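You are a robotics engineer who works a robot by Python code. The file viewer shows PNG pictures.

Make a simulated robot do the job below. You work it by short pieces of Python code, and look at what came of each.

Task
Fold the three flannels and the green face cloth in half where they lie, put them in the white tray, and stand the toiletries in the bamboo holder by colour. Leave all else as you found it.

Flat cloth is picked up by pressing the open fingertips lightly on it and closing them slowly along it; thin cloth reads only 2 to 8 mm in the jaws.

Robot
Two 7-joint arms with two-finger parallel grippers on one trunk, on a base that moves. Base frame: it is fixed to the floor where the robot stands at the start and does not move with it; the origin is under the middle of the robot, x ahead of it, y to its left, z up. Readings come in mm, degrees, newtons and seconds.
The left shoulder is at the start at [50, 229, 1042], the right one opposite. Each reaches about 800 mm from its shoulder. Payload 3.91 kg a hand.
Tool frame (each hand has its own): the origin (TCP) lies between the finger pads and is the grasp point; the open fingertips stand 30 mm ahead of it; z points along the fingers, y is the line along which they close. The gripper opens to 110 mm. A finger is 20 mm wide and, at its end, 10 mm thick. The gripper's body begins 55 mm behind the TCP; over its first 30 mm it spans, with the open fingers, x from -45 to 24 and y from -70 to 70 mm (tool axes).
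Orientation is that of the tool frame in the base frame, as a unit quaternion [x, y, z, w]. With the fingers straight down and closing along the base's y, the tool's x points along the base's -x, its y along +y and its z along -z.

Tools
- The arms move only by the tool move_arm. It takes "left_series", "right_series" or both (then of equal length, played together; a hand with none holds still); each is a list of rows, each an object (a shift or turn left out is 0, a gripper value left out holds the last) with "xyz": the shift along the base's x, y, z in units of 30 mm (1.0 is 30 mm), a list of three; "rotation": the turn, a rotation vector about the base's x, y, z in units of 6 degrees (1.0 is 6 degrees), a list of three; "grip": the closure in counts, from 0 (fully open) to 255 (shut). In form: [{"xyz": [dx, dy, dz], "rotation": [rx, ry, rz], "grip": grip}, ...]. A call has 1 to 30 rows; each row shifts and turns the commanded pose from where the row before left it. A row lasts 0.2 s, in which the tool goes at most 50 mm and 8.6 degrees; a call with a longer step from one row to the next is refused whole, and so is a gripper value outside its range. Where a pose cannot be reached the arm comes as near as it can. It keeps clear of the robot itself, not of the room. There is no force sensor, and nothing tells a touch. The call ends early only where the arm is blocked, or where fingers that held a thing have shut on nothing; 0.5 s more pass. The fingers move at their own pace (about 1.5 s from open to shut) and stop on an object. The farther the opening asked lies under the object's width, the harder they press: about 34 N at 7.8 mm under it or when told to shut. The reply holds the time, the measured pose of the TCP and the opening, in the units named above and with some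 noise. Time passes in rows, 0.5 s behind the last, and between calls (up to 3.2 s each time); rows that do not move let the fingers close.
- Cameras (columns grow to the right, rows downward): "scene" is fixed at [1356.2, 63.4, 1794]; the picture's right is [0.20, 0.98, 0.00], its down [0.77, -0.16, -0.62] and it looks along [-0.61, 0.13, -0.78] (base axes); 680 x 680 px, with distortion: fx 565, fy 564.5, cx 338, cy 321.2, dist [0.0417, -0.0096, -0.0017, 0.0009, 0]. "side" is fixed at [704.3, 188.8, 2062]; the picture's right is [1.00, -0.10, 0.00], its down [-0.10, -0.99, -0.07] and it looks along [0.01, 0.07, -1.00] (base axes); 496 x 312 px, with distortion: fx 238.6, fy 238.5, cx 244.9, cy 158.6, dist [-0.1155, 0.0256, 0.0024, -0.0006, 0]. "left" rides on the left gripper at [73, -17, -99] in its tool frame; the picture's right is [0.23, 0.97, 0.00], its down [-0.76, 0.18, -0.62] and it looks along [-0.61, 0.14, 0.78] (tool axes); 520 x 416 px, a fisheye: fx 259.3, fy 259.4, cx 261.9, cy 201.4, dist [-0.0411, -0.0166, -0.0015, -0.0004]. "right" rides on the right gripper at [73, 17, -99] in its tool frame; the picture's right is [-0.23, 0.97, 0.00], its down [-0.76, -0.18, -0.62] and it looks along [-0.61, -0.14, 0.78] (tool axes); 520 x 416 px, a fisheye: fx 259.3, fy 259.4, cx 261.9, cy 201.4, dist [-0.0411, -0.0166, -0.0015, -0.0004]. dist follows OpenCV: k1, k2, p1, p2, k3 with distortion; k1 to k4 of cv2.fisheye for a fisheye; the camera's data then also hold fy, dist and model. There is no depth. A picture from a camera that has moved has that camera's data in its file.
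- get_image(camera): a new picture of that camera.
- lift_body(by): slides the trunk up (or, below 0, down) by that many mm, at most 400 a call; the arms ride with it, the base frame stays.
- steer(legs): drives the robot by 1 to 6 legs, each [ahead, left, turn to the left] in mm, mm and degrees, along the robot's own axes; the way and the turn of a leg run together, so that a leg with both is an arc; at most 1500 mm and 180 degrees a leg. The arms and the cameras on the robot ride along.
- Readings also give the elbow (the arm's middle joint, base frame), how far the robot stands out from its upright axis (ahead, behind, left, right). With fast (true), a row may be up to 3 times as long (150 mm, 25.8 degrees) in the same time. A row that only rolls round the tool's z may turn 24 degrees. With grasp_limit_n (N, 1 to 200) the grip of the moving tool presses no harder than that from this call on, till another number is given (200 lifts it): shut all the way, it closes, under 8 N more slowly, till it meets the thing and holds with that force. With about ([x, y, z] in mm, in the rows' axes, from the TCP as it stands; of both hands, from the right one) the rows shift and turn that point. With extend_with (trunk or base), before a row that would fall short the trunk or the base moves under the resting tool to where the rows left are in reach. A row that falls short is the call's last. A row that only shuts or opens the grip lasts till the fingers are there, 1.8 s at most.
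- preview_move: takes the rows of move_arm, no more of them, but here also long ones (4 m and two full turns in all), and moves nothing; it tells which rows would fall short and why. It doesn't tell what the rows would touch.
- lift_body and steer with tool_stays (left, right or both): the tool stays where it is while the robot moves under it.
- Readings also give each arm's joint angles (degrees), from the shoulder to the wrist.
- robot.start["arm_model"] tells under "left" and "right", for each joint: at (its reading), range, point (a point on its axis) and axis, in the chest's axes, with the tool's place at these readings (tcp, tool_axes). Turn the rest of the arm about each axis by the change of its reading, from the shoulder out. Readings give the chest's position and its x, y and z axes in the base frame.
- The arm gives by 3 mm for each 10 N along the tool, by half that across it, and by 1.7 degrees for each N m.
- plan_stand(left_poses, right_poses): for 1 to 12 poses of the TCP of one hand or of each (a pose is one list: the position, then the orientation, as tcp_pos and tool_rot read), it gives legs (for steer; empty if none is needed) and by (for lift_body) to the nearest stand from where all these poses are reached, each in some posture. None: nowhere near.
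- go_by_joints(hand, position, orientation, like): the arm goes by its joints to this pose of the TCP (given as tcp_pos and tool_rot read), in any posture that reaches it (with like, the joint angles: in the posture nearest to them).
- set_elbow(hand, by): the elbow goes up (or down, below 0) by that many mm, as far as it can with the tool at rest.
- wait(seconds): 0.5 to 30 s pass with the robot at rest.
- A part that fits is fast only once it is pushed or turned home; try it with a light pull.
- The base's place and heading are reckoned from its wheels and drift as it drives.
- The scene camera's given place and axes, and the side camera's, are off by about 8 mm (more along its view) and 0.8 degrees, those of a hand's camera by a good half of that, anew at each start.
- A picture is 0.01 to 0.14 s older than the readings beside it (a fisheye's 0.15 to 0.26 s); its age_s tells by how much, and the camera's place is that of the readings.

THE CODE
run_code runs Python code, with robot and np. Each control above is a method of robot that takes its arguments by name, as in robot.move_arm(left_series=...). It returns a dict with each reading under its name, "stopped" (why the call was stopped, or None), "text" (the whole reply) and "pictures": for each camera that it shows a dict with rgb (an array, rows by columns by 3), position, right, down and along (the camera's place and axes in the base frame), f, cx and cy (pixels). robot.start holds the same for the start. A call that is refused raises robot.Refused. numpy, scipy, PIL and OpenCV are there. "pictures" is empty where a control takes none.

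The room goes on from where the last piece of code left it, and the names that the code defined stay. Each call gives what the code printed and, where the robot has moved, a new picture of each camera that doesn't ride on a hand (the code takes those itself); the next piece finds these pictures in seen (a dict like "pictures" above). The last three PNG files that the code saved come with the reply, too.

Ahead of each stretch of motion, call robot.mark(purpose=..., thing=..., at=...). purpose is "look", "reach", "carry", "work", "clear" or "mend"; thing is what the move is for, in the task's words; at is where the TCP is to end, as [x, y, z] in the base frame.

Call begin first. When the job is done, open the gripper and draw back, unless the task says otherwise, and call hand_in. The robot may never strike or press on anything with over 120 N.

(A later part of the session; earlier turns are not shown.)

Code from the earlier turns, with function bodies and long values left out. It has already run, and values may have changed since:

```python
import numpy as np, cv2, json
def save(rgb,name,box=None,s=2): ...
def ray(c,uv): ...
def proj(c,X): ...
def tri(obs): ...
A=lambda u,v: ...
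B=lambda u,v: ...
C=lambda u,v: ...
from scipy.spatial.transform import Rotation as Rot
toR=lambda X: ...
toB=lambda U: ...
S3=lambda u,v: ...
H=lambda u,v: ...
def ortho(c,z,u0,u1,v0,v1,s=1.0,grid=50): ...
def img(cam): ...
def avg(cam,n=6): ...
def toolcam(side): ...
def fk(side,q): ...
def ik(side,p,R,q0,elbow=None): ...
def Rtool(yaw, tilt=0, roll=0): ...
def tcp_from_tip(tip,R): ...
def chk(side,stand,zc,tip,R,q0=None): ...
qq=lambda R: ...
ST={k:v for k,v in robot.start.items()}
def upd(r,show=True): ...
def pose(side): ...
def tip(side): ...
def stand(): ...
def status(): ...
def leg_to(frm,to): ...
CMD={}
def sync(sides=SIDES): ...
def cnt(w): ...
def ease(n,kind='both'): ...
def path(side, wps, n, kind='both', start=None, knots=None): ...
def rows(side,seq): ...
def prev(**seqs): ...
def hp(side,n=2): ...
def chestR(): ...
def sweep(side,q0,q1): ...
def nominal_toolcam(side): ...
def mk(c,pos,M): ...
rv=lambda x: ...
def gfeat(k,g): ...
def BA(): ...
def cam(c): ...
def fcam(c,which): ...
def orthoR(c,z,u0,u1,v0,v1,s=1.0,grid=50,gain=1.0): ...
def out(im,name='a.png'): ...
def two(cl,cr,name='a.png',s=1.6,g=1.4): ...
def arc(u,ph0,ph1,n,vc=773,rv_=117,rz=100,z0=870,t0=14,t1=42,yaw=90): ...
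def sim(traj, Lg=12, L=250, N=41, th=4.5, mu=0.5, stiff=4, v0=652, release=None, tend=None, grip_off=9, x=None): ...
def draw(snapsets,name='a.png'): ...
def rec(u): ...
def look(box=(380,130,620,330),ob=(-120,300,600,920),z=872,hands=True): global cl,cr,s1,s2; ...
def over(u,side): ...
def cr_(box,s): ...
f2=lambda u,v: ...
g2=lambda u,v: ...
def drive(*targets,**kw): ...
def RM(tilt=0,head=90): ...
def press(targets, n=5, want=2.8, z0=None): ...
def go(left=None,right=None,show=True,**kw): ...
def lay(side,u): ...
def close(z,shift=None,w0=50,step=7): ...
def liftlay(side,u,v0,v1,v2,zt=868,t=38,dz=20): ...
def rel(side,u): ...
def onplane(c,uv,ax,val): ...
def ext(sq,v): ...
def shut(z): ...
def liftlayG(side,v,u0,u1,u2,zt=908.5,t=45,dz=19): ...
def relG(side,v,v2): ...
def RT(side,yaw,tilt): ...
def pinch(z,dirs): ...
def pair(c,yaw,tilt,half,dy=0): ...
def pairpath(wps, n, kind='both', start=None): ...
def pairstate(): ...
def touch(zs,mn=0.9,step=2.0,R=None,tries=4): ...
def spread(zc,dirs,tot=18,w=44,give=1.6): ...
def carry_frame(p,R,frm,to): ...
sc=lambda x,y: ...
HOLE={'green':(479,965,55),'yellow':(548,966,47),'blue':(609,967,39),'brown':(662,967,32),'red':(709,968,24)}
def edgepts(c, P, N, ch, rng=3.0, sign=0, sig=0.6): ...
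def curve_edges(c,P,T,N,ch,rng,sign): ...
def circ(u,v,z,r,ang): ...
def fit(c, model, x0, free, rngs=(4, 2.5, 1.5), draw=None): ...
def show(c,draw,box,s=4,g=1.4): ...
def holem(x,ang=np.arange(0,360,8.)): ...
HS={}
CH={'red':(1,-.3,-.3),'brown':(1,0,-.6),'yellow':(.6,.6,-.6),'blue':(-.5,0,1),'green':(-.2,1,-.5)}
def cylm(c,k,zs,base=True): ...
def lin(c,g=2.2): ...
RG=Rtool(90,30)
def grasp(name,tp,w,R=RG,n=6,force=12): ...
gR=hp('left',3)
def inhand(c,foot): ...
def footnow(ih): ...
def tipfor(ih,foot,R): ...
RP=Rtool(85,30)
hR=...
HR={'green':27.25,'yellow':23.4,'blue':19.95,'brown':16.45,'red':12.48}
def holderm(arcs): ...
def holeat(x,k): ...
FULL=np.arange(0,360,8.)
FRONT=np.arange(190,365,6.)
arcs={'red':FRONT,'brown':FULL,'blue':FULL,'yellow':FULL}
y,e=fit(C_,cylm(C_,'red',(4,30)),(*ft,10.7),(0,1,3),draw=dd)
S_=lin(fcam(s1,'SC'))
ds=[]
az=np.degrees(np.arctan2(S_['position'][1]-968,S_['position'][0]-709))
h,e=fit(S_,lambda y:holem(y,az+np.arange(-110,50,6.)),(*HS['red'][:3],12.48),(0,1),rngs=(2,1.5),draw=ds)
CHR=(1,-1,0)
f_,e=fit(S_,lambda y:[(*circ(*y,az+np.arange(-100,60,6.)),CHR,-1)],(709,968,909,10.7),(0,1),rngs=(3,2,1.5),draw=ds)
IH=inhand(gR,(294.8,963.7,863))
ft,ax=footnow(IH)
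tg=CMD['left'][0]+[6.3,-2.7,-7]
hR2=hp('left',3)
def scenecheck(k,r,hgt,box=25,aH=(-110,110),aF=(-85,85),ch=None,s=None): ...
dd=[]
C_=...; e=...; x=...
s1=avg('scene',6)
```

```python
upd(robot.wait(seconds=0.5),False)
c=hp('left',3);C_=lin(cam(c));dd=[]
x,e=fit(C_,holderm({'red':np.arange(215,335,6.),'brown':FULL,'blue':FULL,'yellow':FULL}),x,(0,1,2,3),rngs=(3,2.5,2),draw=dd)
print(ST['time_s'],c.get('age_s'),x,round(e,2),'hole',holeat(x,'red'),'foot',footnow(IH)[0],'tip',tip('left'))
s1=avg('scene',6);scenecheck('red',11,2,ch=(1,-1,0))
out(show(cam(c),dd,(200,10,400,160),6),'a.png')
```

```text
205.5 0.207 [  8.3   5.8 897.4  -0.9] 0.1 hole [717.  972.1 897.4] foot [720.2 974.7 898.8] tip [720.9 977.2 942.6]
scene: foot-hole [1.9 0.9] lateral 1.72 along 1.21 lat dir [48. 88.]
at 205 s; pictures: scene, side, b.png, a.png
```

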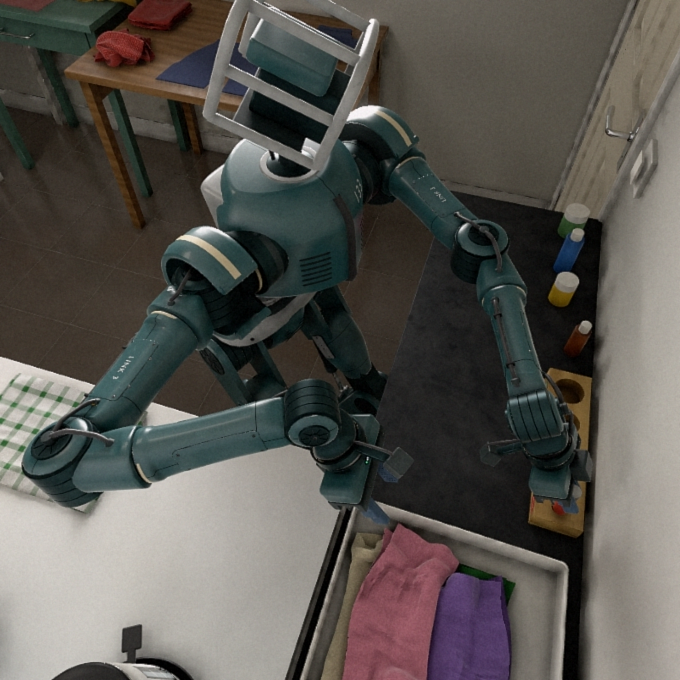

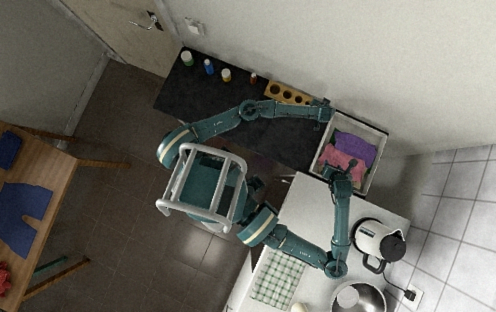

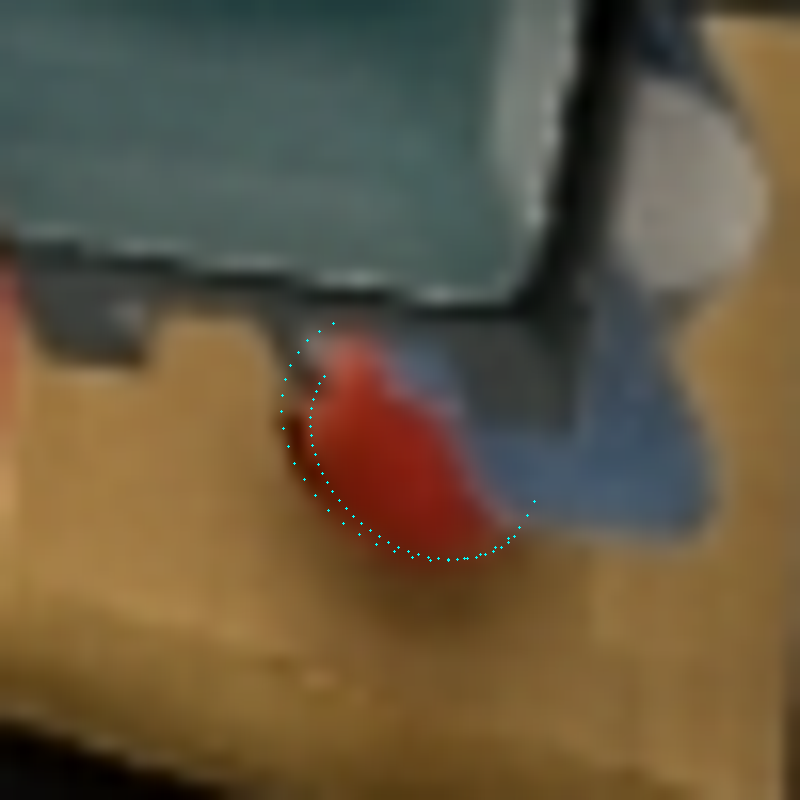

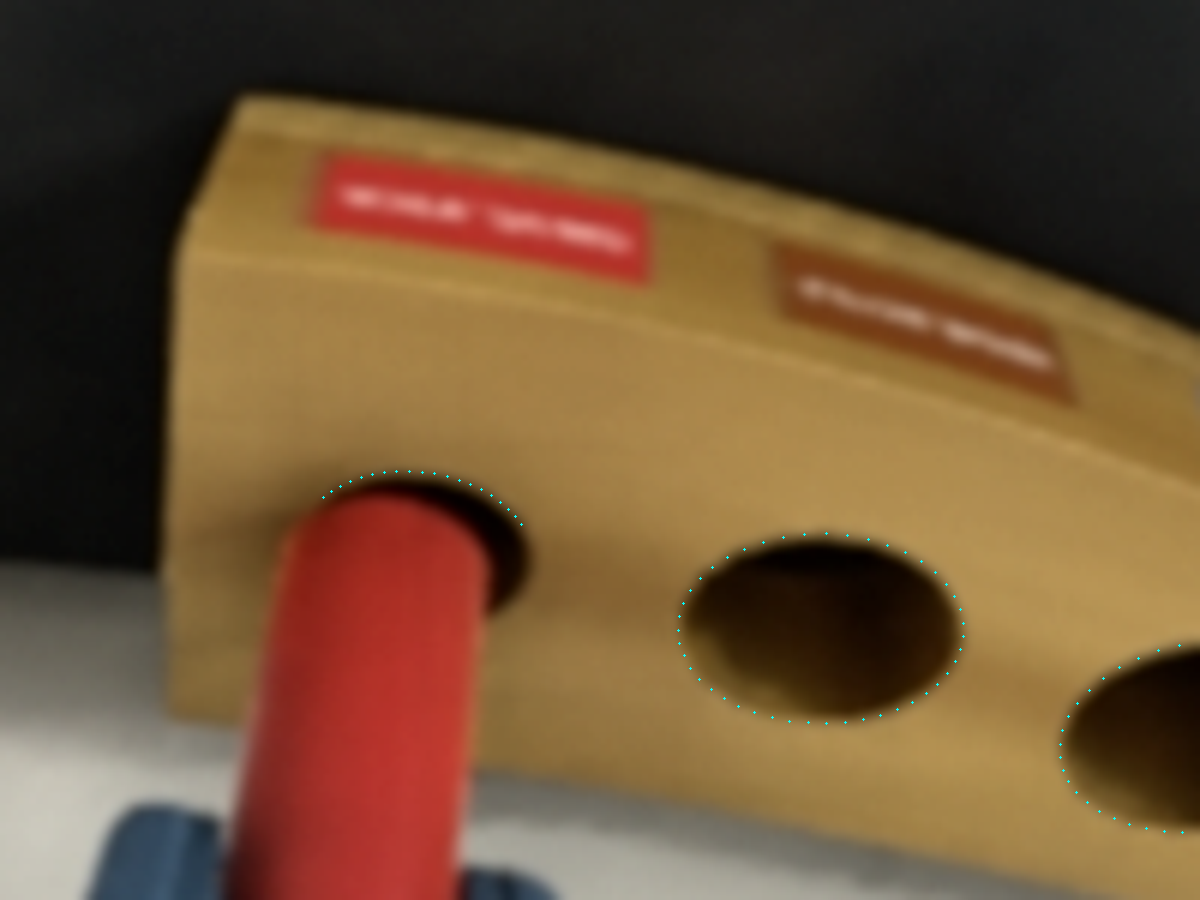

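```python
IH=inhand(gR,(295.0,961.5,865))
def insert(IH,dxy,ztop,zfloor=870.5):
    p,R=CMD['left'];ft=footnow(IH)[0];b=tip('left')-p
    p1=p+[dxy[0],dxy[1],0];h=ft[2]-ztop
    q=[(p1-[0,0,max(h-3,0)*.8],R),(p1-[0,0,h-1.5],R),(p1-[0,0,h+2],R),(p1-[0,0,h+5.5],R)]
    go(left=q,show=False);e=tip('left')-CMD['left'][0];print('entered: meas-cmd',e,'before',b,'w',ST['left_gripper_width'])
    if e[2]>1.5: return False
    d=footnow(IH)[0][2]-zfloor;p=CMD['left'][0]
    go(left=[(p-[0,0,d*k],R) for k in(.35,.7,.92,1)],show=False);e=tip('left')-CMD['left'][0];print('down: meas-cmd',e,'foot',footnow(IH)[0],'w',ST['left_gripper_width'])
    return True
ok=insert(IH,(-3.1,-0.3),897.4)
c=hp('left',3);s1=avg('scene',3)
save(np.clip(c['rgb'][:300]*1.4,0,255),'a.png',None,2.6)
save(np.clip(s1['rgb']*1.4,0,255),'b.png',(510,420,620,560),6)
```

```text
entered: meas-cmd [-0.2  0.6 -0.2] before [-0.5  0.3 -0.2] w 21.3
down: meas-cmd [-0.6  0.6  2.6] foot [717.  972.5 873.3] w 21.3
at 208 s; pictures: scene, side, a.png, b.png
```

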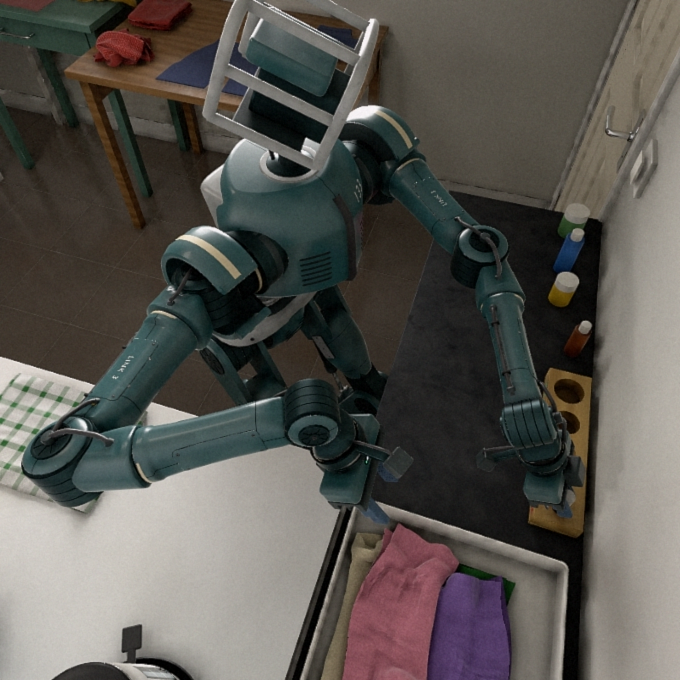

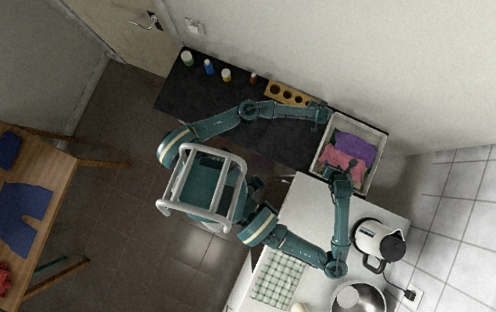

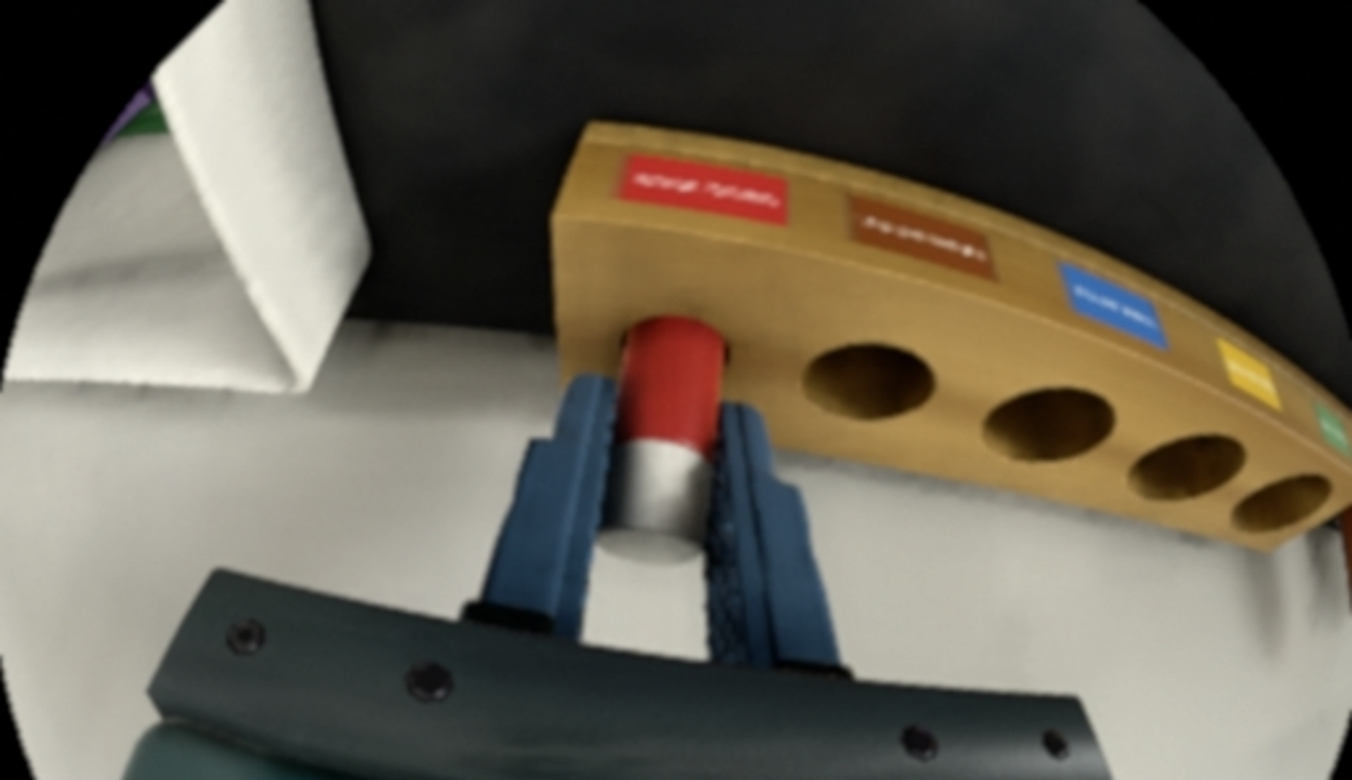

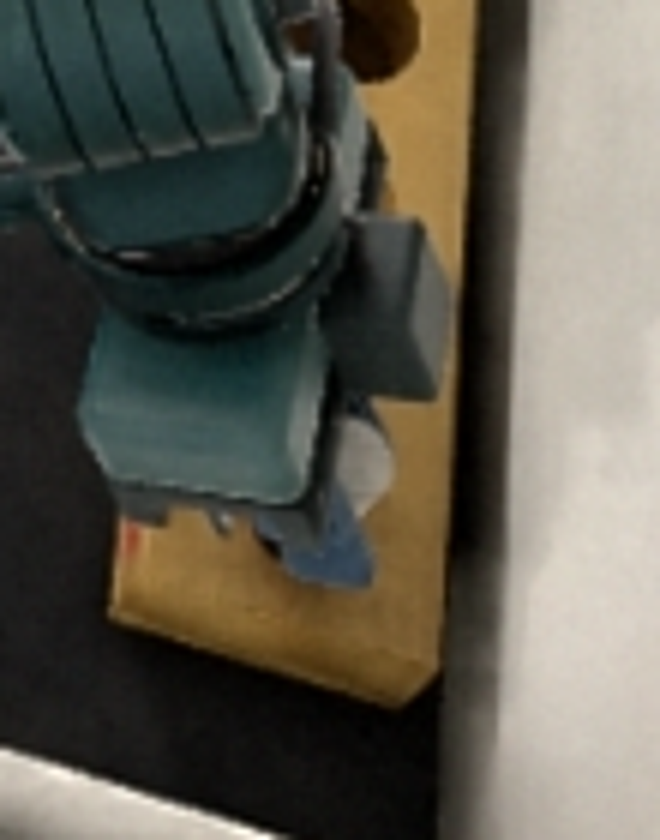

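```python
SCc=fcam(s1,'SC')
def toolray(px,tool,off):
    p,R=tool;d=ray(SCc,px);return R.T@(np.array(SCc['position'])+off-p),R.T@d
def isect(Ls):
    A=np.zeros((3,3));b=np.zeros(3)
    for o,d in Ls: M=np.eye(3)-np.outer(d,d);A+=M;b+=M@o
    return np.linalg.solve(A,b)
P6=lambda x0,y0,x,y:(x0+(x+.5)/6-.5,y0+(y+.5)/6-.5)
for a,b in (((410,375),(440,398)),((413,312),(452,290)),((388,238),(418,218))):
    X=isect([toolray(P6(520,220,*a),gR['tool'],np.array([7,11,0])),toolray(P6(510,420,*b),c['tool'],np.array([8,5,1]))])
    print(X,'rel. to tip at tilt 30:',RG@(X-[0,0,30]))
```

```text
[-44.4  -8.3 -50.3] rel. to tip at tilt 30: [ 8.3 -1.7 91.8]
[-42.9  22.2 -48.9] rel. to tip at tilt 30: [-22.2  -2.3  89.8]
[-42.8  20.2 -83.9] rel. to tip at tilt 30: [-20.2 -19.8 120. ]
at 208 s; pictures: none, as the robot has not moved
```

```python
def letgo(name,w,shift=0):
    p,R=CMD['left'];t=tip('left');p=np.r_[p[:2],t[2]]
    robot.mark(purpose='clear',thing=name,at=toB(tcp_from_tip(p-R[:,2]*55,R)).tolist())
    p1=p+R[:,1]*shift
    return go(left=[(p+(p1-p)*.4,R,w),(p1,R,w),(p1,R,w),(p1-R[:,2]*8,R,w),(p1-R[:,2]*30,R,w),(p1-R[:,2]*58,R,w)],show=False)
r=letgo('red bottle',33);status()
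tp=np.array([364.8,986.3,920])
robot.mark(purpose='reach',thing='brown bottle',at=toB(tcp_from_tip(tp,RG)).tolist())
q=path('left',[((640,925,978),Rtool(86,30),46),((430,925,984),RG,46),(tp-RG[:,2]*70,RG,46),(tp-RG[:,2]*30,RG,46),(tp,RG,46)],14)
r=prev(left=q)
if 'every row' in r['text'] and ST['left_gripper_width']>28:
    r=go(left=q,show=False)
    r=go(left=[(tp,RG,0)],grasp_limit_n=12)
    gB=hp('left',3);s1=avg('scene',3)
    save(np.clip(gB['rgb'][:300]*1.4,0,255),'a.png',None,2.6)
    save(np.clip(s1['rgb']*1.4,0,255),'b.png',(510,280,620,560),4)
```

```text
t 209.2 stand [ 425.5  391.8   69.9 1144.3] out [640.0, 300.0, 300.0, 590.0]
  left tip [715.1 948.5 965.7] yaw/roll/tilt [85.2  0.1 30.3] w 33.3 q [93, -13, -93, 46, 65, -82, 77] el [ 415.  765. 1158.]
  right tip [ 850.3  705.  1039.7] yaw/roll/tilt [-88.2  -0.  -28.1] w 49.8 q [97, 78, -79, 124, -90, 78, 25] el [ 967.  333. 1157.]
left_series 14 max step 40.9 0.7
every row is in reach
t 214.3 stand [ 425.5  391.8   69.9 1141.2] out [550.0, 300.0, 530.0, 590.0]
  left tip [364.4 986.6 919.5] yaw/roll/tilt [89.9  0.  30.1] w 29.1 q [92, 52, -98, 109, 59, -78, 82] el [  79.  790. 1145.]
  right tip [ 850.3  705.  1039.9] yaw/roll/tilt [-88.2  -0.  -28.1] w 49.8 q [101, 78, -83, 123, -90, 78, 25] el [ 966.  333. 1159.]
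   left meas-cmd [-0.4  0.3 -0.5] [ 0.1  0.  -0.1]
at 214 s; pictures: scene, side, a.png, b.png
```

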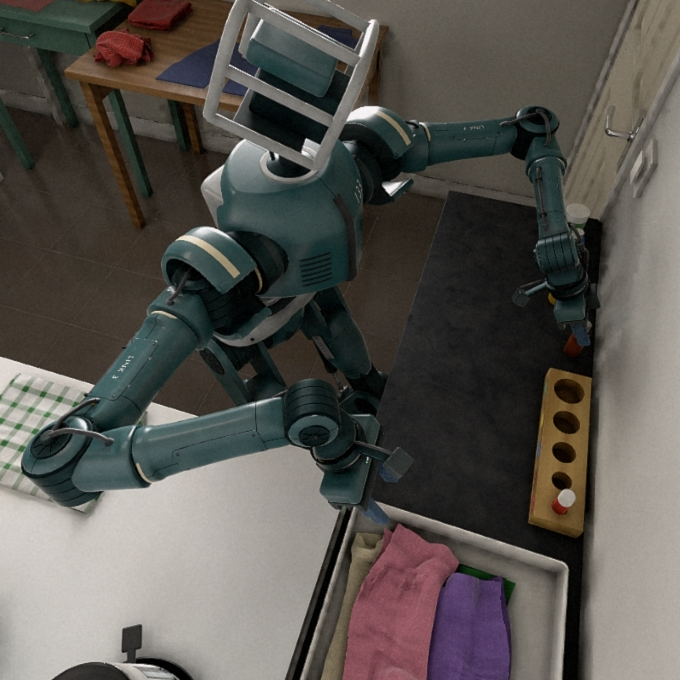

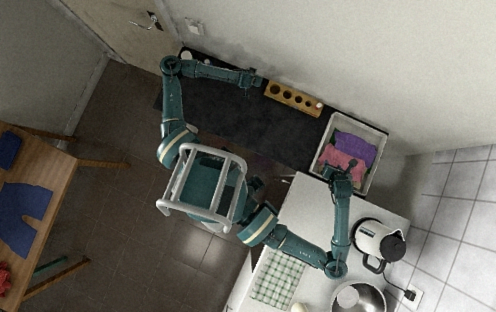

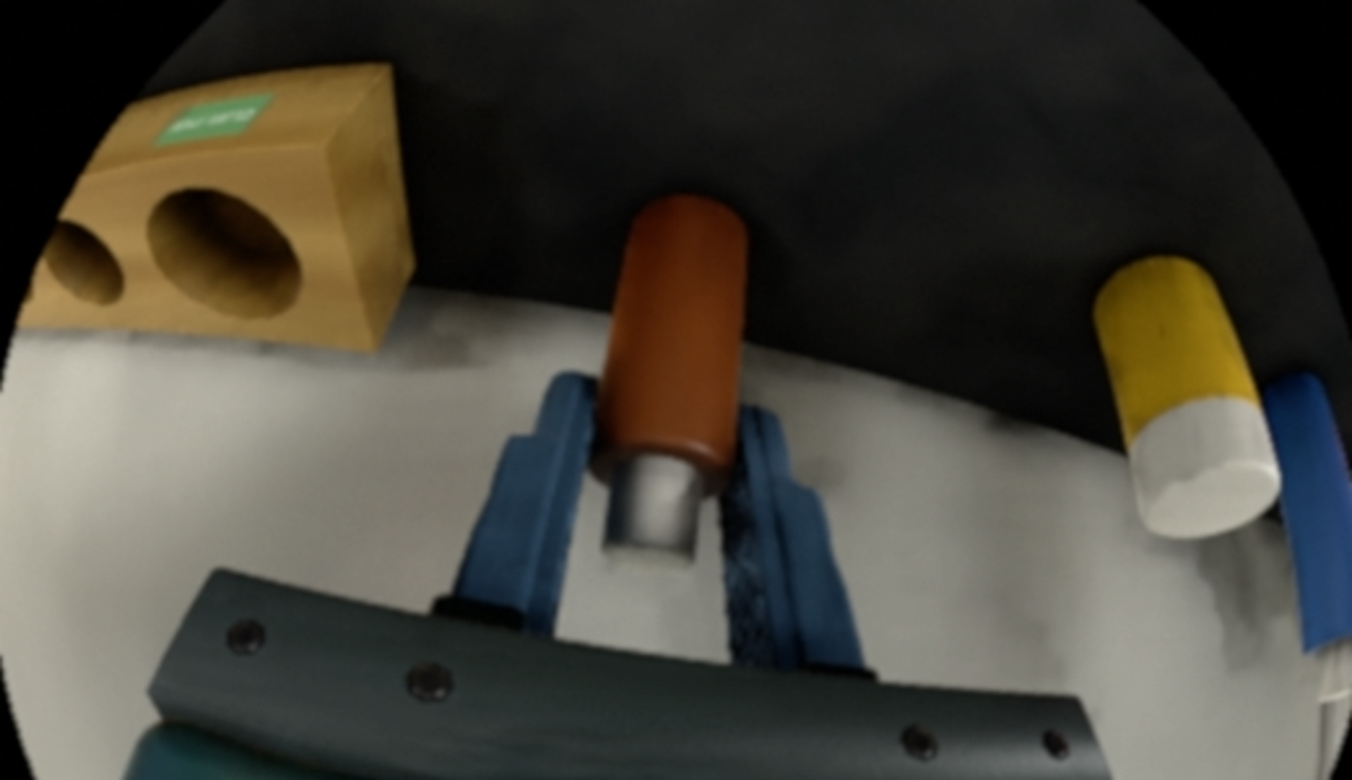

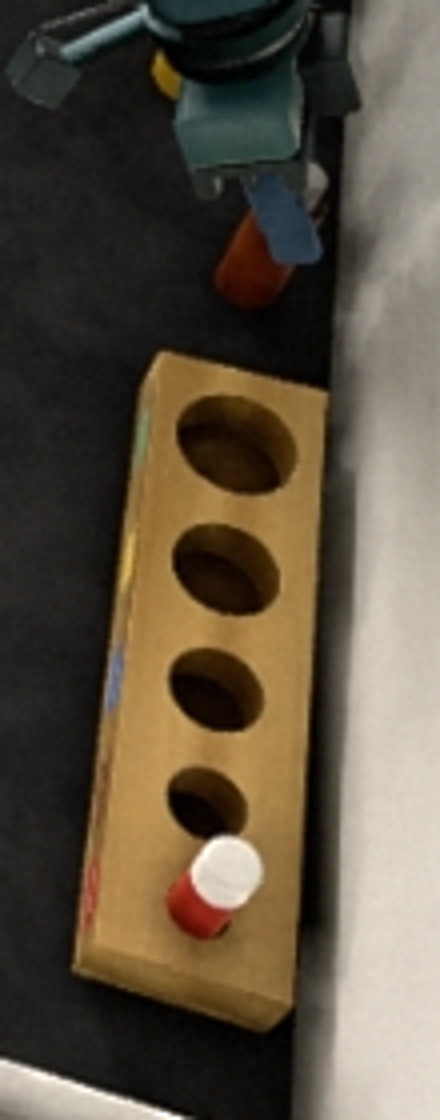

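```python
XH=x.copy();print(XH,[holeat(XH,k) for k in HOLE])
def measure_grasp(g,k,x0,zs):
    G_=lin(cam(g));dd=[]
    b,e=fit(G_,cylm(G_,k,zs),x0,(0,1,3),rngs=(5,3,2),draw=dd);print(k,'foot',b,'r %.2f'%b[3],round(e,2),'tip',g['tool'][0]+30*g['tool'][1][:,2])
    return b,inhand(g,b[:3])
def hovercheck(k,IH,r,arcs,x0,ch):
    global s1
    c=hp('left',3);s1=avg('scene',6);C_=lin(cam(c));dd=[]
    x,e=fit(C_,holderm(arcs),x0,(0,1),rngs=(5,3))
    x,e=fit(C_,holderm(arcs),x,(0,1,2) if len(arcs)<3 else (0,1,2,3),rngs=(3,2.5,2),draw=dd)
    ft=footnow(IH)[0];h=holeat(x,k)
    dd.append(proj(C_,circ(*ft,r,np.arange(200,345,8.))[0]))
    print('holder',x,round(e,2),'hole',h,'foot',ft,'foot-hole',ft-h,'w',ST['left_gripper_width'])
    lat,dr=scenecheck(k,r,ft[2]-h[2],box=25 if r<20 else 33,ch=ch)
    print('dv by scene %.2f'%((lat-dr[0]*(ft-h)[0])/dr[1]))
    out(show(cam(c),dd,(110,10,510,240),4),'a.png')
    return x,ft-h
bB,IH=measure_grasp(gB,'brown',(364.5,981.3,865,14.7),(4,28))
RP=Rtool(88,30)
hov=tipfor(IH,holeat(XH,'brown')+[0,0,7],RP);print(hov)
robot.mark(purpose='carry',thing='brown bottle',at=toB(tcp_from_tip(hov-[0,0,31],RP)).tolist())
q=path('left',[((367,984,955),RG,None),((410,979,978),RG,None),((600,977,978),RP,None),(hov+[-8,0,7],RP,None),(hov,RP,None)],12)
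q+=[q[-1]]*2
r=prev(left=q)
if 'every row' in r['text'] and abs(bB[3]-14.7)<.7:
    r=go(left=q)
    x,d=hovercheck('brown',IH,14.7,{'brown':np.arange(205,340,6.),'blue':FULL,'yellow':FULL,'green':FULL},XH,(1,-1.2,0))
```

```text
[  8.3   5.8 897.4  -0.9] [array([488. , 973. , 897.4]), array([556.1, 972.7, 897.4]), array([616.9, 972.5, 897.4]), array([670.6, 972.4, 897.4]), array([717. , 972.1, 897.4])]
brown foot [364.8 982.  865.   14.8] r 14.85 0.11 tip [364.4 986.6 919.5]
[670.3 977.1 959. ]
left_series 14 max step 35.5 0.4
every row is in reach
t 217.3 stand [ 425.6  391.9   69.9 1142.3] out [650.0, 300.0, 300.0, 590.0]
  left tip [669.7 977.5 958.6] yaw/roll/tilt [88.  -0.  30.2] w 29.1 q [92, -5, -93, 54, 64, -82, 79] el [ 375.  790. 1154.]
  right tip [ 850.2  705.  1039.9] yaw/roll/tilt [-88.2  -0.  -28.1] w 49.8 q [101, 78, -83, 124, -90, 78, 25] el [ 966.  333. 1160.]
   left meas-cmd [-0.7  0.3 -0.4] [ 0.2 -0.   0. ]
holder [  7.6   6.7 897.6  -0.7] 0.1 hole [669.9 973.4 897.6] foot [670.  972.9 904. ] foot-hole [ 0.1 -0.5  6.4] w 29.1
scene: foot-hole [-0.2 -0.9] lateral -0.88 along 0.18 lat dir [44. 90.]
dv by scene -1.00
at 217 s; pictures: scene, side, b.png, a.png
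```

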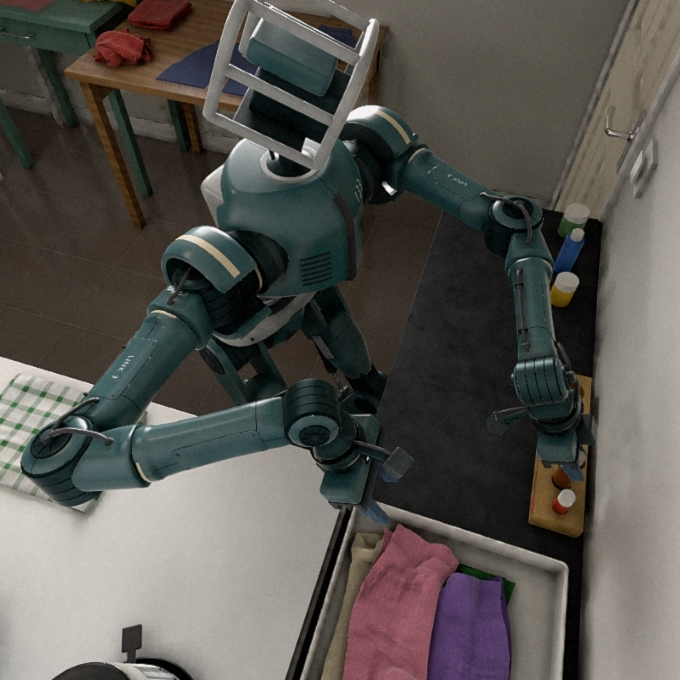

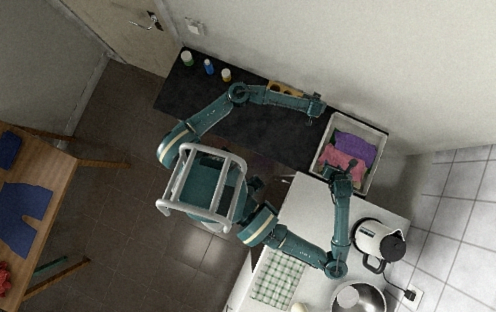

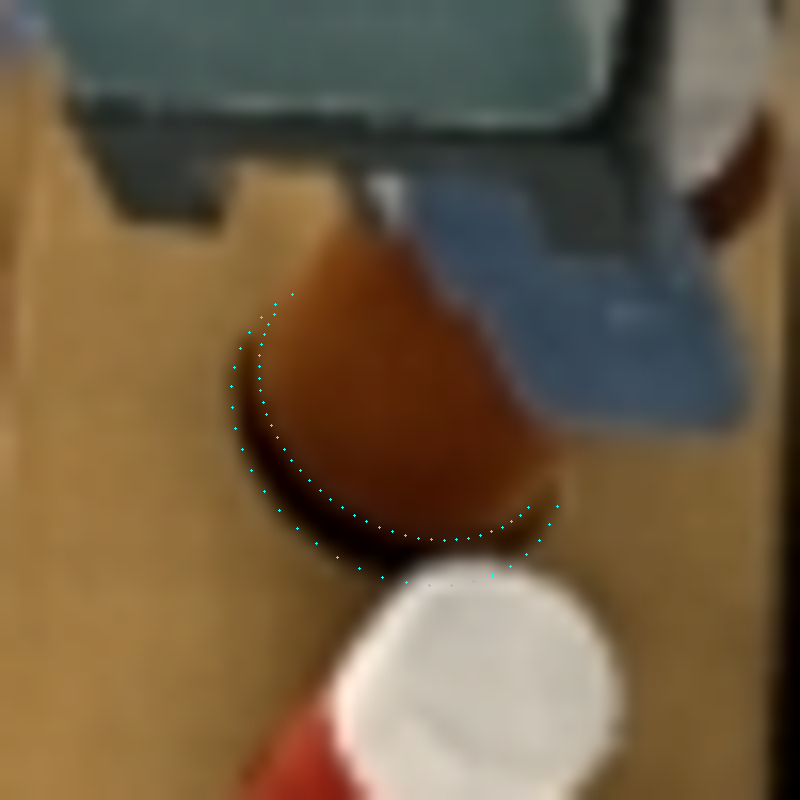

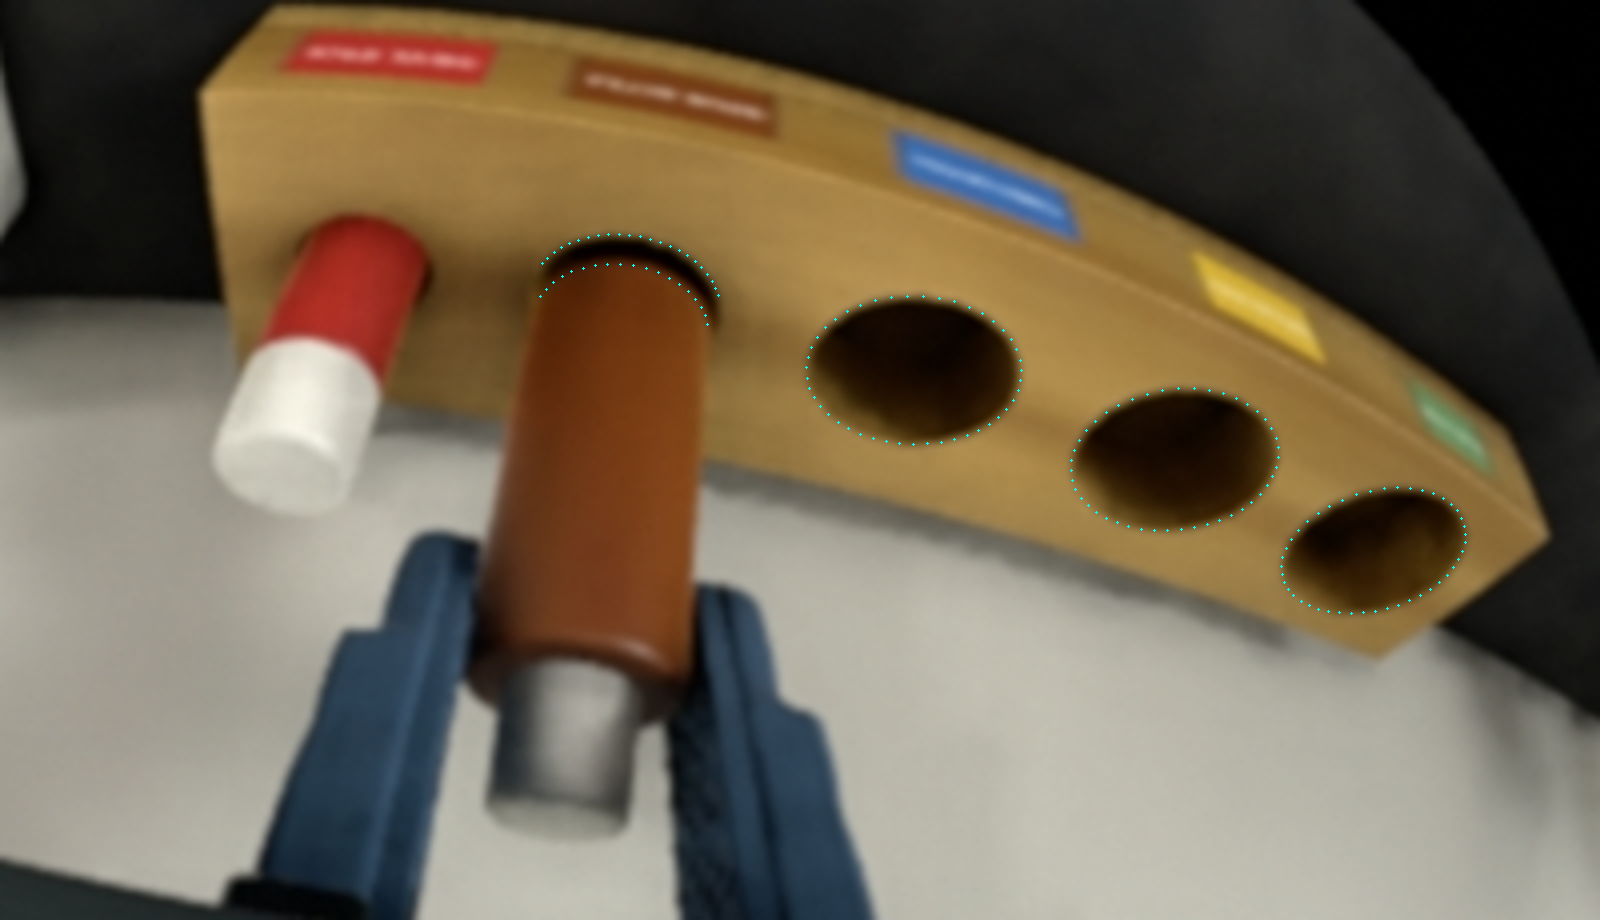

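```python
XH=x.copy()
ok=insert(IH,(-0.1,0.7),897.6,zfloor=872.3)
if ok:
    r=letgo('brown bottle',38,shift=0.5);print(ST['left_gripper_width'],tip('left'))
    tp=np.array([231.6,950.6,902.5])
    robot.mark(purpose='reach',thing='yellow jar',at=toB(tcp_from_tip(tp,RG)).tolist())
    q=path('left',[((600,930,985),RP,62),((310,910,975),RG,62),(tp-RG[:,2]*62,RG,62),(tp-RG[:,2]*28,RG,62),(tp,RG,62)],16)
    r=prev(left=q)
    if 'every row' in r['text'] and ST['left_gripper_width']>33:
        r=go(left=q,show=False)
        r=go(left=[(tp,RG,0)],grasp_limit_n=12)
        gY=hp('left',3);s1=avg('scene',3)
        save(np.clip(gY['rgb'][:300]*1.4,0,255),'a.png',None,2.6)
        save(np.clip(s1['rgb']*1.4,0,255),'b.png',(510,240,620,560),3.5)
        bY,IH=measure_grasp(gY,'yellow',(231.6,945.6,865,21.9),(4,26))
```

```text
entered: meas-cmd [-0.3  1.  -0.2] before [-0.7  0.3 -0.4] w 29.1
down: meas-cmd [-0.   0.2  0.8] foot [670.4 973.6 873.3] w 28.9
37.9 [668.1 948.7 978. ]
left_series 16 max step 42.5 0.2
every row is in reach
t 227.0 stand [ 425.6  391.7   69.9 1143.5] out [480.0, 300.0, 590.0, 590.0]
  left tip [231.4 951.1 902.5] yaw/roll/tilt [90.  -0.1 30.1] w 43.4 q [89, 79, -99, 123, 56, -70, 72] el [ -27.  695. 1139.]
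  right tip [ 850.3  705.  1039.9] yaw/roll/tilt [-88.2  -0.  -28.1] w 49.8 q [101, 78, -83, 124, -90, 78, 25] el [ 967.  332. 1161.]
   left meas-cmd [-0.2  0.5  0. ] [ 0.1 -0.1  0. ]
yellow foot [231.4 945.  865.   21.7] r 21.73 0.09 tip [231.4 951.1 902.5]
at 227 s; pictures: scene, side, a.png, b.png
```

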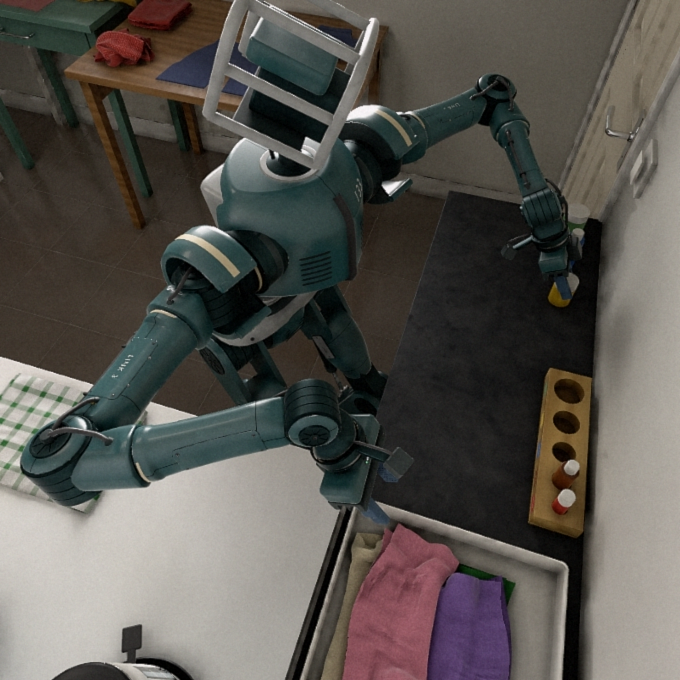

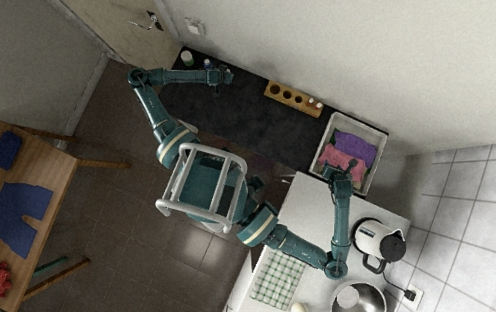

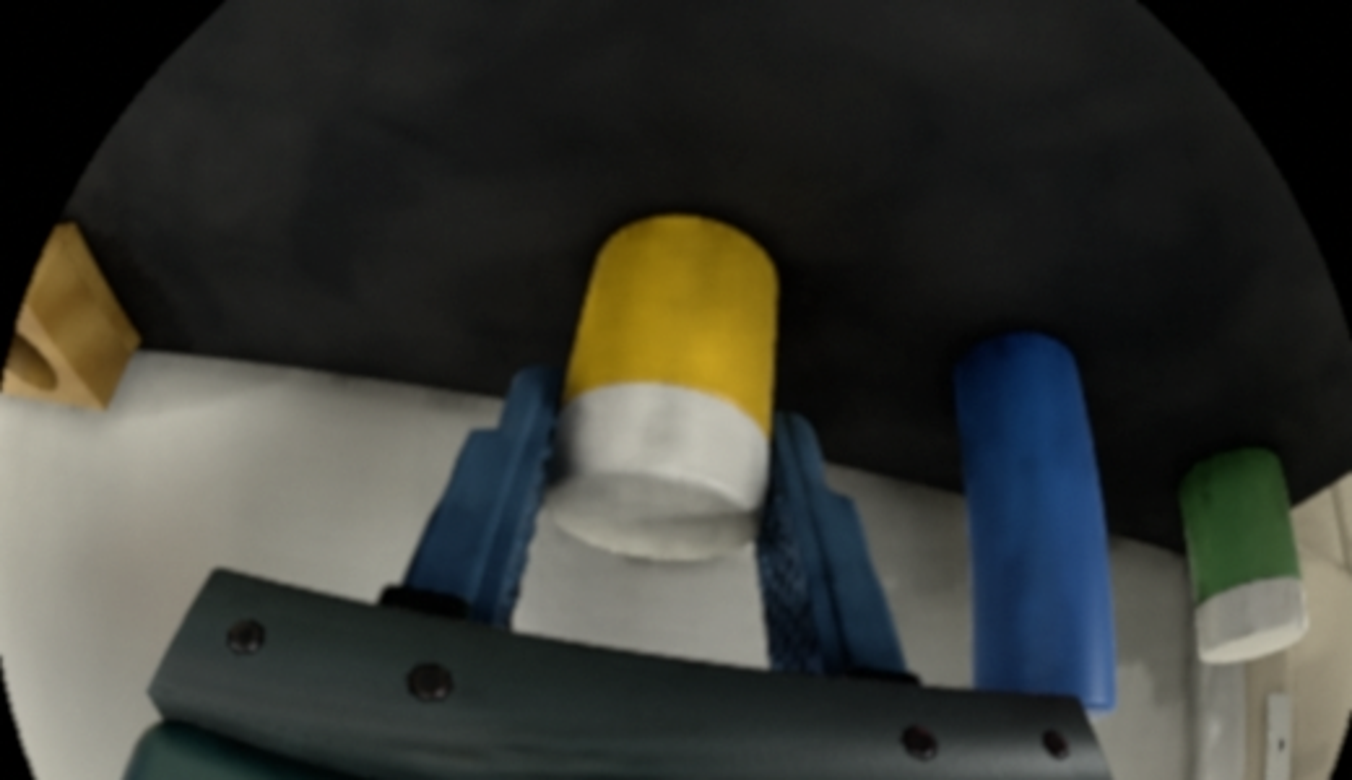

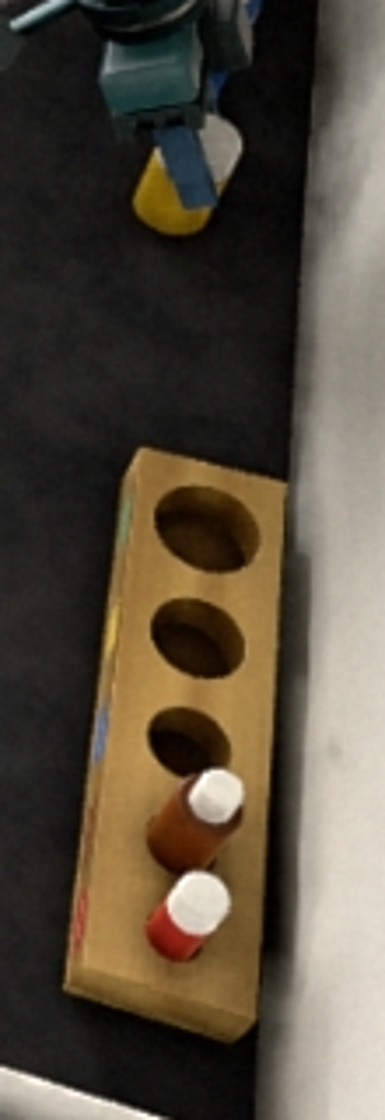

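```python
G_=lin(cam(gY))
for k,x0,zs_ in(('blue',(135.7,945,865,18.4),(4,24)),('green',(6,951,865,25.8),(4,24))):
    b,e=fit(G_,cylm(G_,k,zs_),x0,(0,1,3),rngs=(5,3,2));print(k,b,round(e,2))
hov=tipfor(IH,holeat(XH,'yellow')+[0,0,7],RG);print(hov)
robot.mark(purpose='carry',thing='yellow jar',at=toB(tcp_from_tip(hov-[0,0,31],RG)).tolist())
q=path('left',[((238,952,928),RG,None),((330,962,958),RG,None),((490,977,960),RG,None),(hov+[-8,0,7],RG,None),(hov,RG,None)],12)
q+=[q[-1]]*2
r=prev(left=q)
if 'every row' in r['text']:
    r=go(left=q)
    x,d=hovercheck('yellow',IH,21.8,{'yellow':np.arange(205,340,6.),'blue':FULL,'green':FULL},XH,(1,.6,-2))
```

```text
blue [136.  944.4 865.   18.3] 0.12
green [  7.1 950.8 865.   26. ] 0.1
[555.5 979.4 942.1]
left_series 14 max step 40.1 0.0
every row is in reach
t 230.0 stand [ 425.5  391.8   69.9 1141.4] out [610.0, 300.0, 370.0, 590.0]
  left tip [555.5 979.3 941.4] yaw/roll/tilt [90.  -0.1 30.1] w 43.4 q [92, 18, -95, 84, 62, -85, 88] el [ 259.  826. 1151.]
  right tip [ 850.2  705.  1040. ] yaw/roll/tilt [-88.2  -0.  -28.1] w 49.8 q [98, 78, -80, 123, -90, 78, 25] el [ 967.  333. 1157.]
   left meas-cmd [ 0.  -0.1 -0.7] [ 0.1 -0.1  0. ]
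holder [  7.2   6.7 896.8  -0.8] 0.2 hole [555.  973.4 896.8] foot [555.5 973.2 903.9] foot-hole [ 0.5 -0.2  7.1] w 43.4
scene: foot-hole [ 1.1 -0.4] lateral 0.07 along 1.16 lat dir [36. 93.]
dv by scene -0.12
at 230 s; pictures: scene, side, b.png, a.png
```

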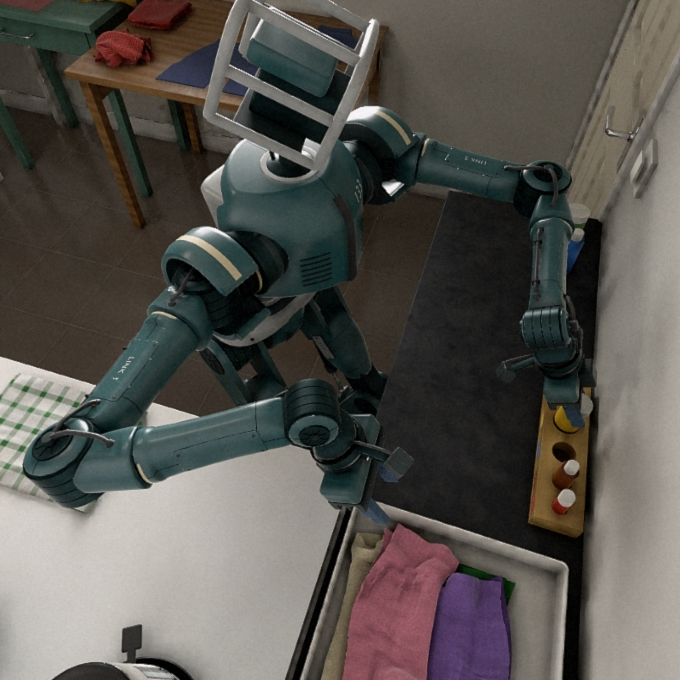

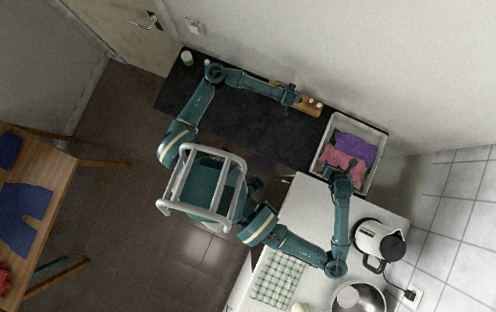

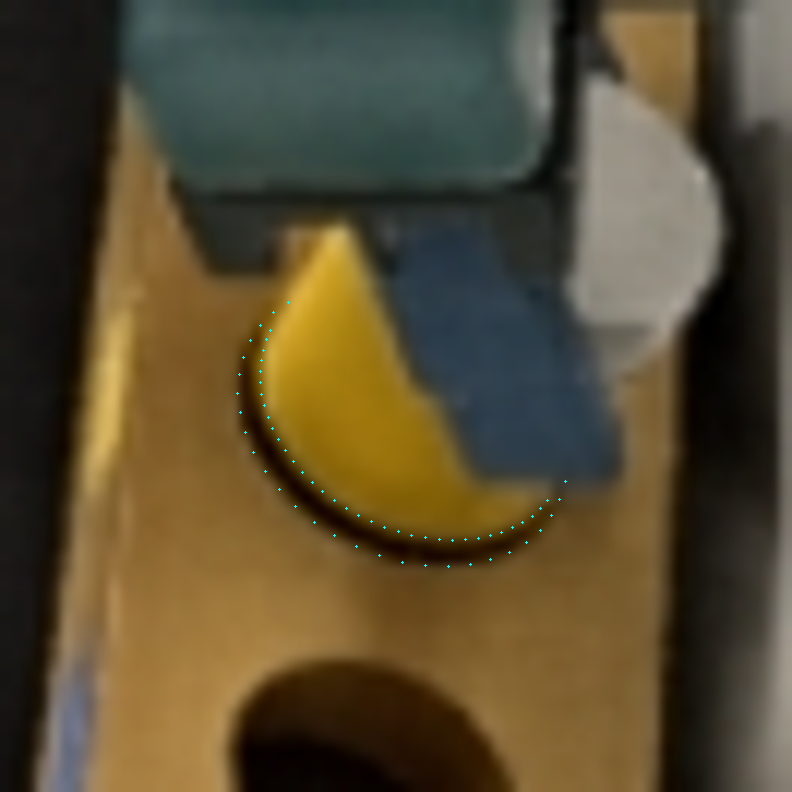

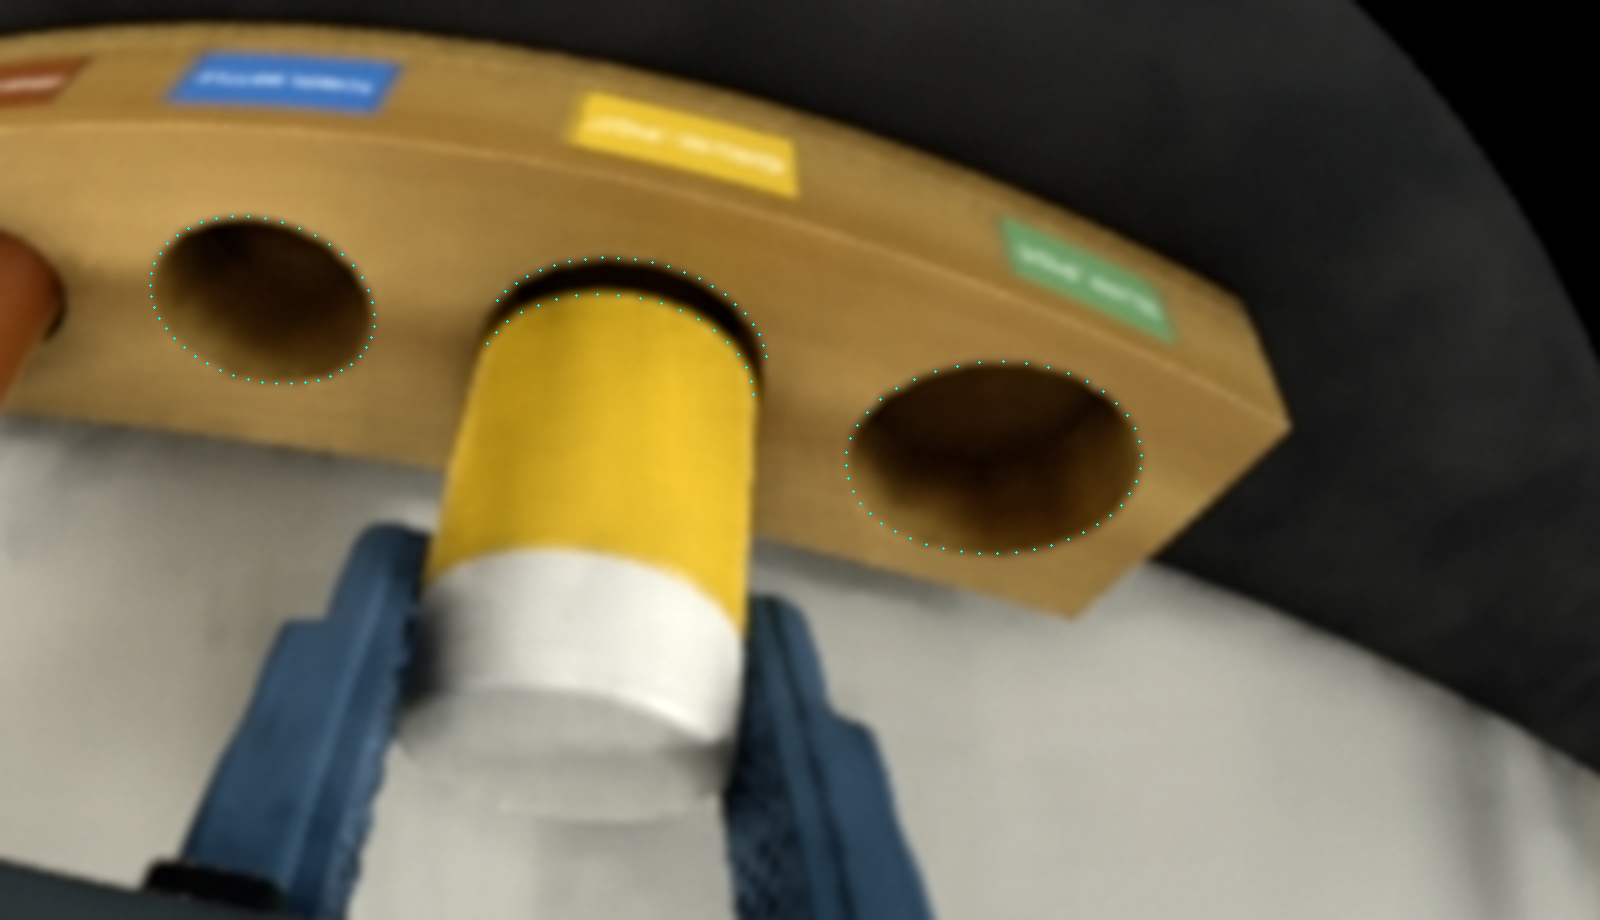

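```python
XH=x.copy()
ok=insert(IH,(-0.5,0.1),896.8,zfloor=872.0)
if ok:
    r=letgo('yellow jar',56);print(ST['left_gripper_width'],tip('left'))
    tp=np.array([135.9,949.8,934])
    robot.mark(purpose='reach',thing='blue bottle',at=toB(tcp_from_tip(tp,RG)).tolist())
    q=path('left',[((490,930,975),RG,56),((215,908,997),RG,56),(tp-RG[:,2]*66,RG,56),(tp-RG[:,2]*30,RG,56),(tp,RG,56)],15)
    r=prev(left=q)
    if 'every row' in r['text'] and ST['left_gripper_width']>50:
        r=go(left=q,show=False)
        r=go(left=[(tp,RG,0)],grasp_limit_n=14)
        gU=hp('left',3);s1=avg('scene',3)
        save(np.clip(gU['rgb'][:300]*1.4,0,255),'a.png',None,2.6)
        save(np.clip(s1['rgb']*1.4,0,255),'b.png',(510,200,620,560),3)
        bU,IH=measure_grasp(gU,'blue',(135.9,944.6,865,18.3),(4,30))
```

```text
entered: meas-cmd [ 0.3  0.8 -0.2] before [ 0.  -0.1 -0.7] w 43.4
down: meas-cmd [0.4 0.1 2.1] foot [555.5 973.5 874.3] w 43.4
56.2 [554.9 950.4 962.3]
left_series 15 max step 44.1 0.0
every row is in reach
t 240.1 stand [ 425.4  391.7   69.9 1142.2] out [470.0, 300.0, 600.0, 590.0]
  left tip [136.  949.8 933.3] yaw/roll/tilt [89.9  0.2 29.9] w 0.0 q [88, 95, -92, 121, 65, -67, 52] el [ -66.  619. 1142.]
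  right tip [ 850.3  705.  1039.9] yaw/roll/tilt [-88.2  -0.  -28.1] w 49.8 q [98, 78, -80, 124, -90, 78, 25] el [ 967.  333. 1157.]
   left meas-cmd [ 0.1  0.  -0.7] [-0.1  0.2 -0.1]
blue foot [134.7 944.6 865.   19. ] r 19.00 0.1 tip [136.  949.8 933.3]
at 240 s; pictures: scene, side, a.png, b.png
```

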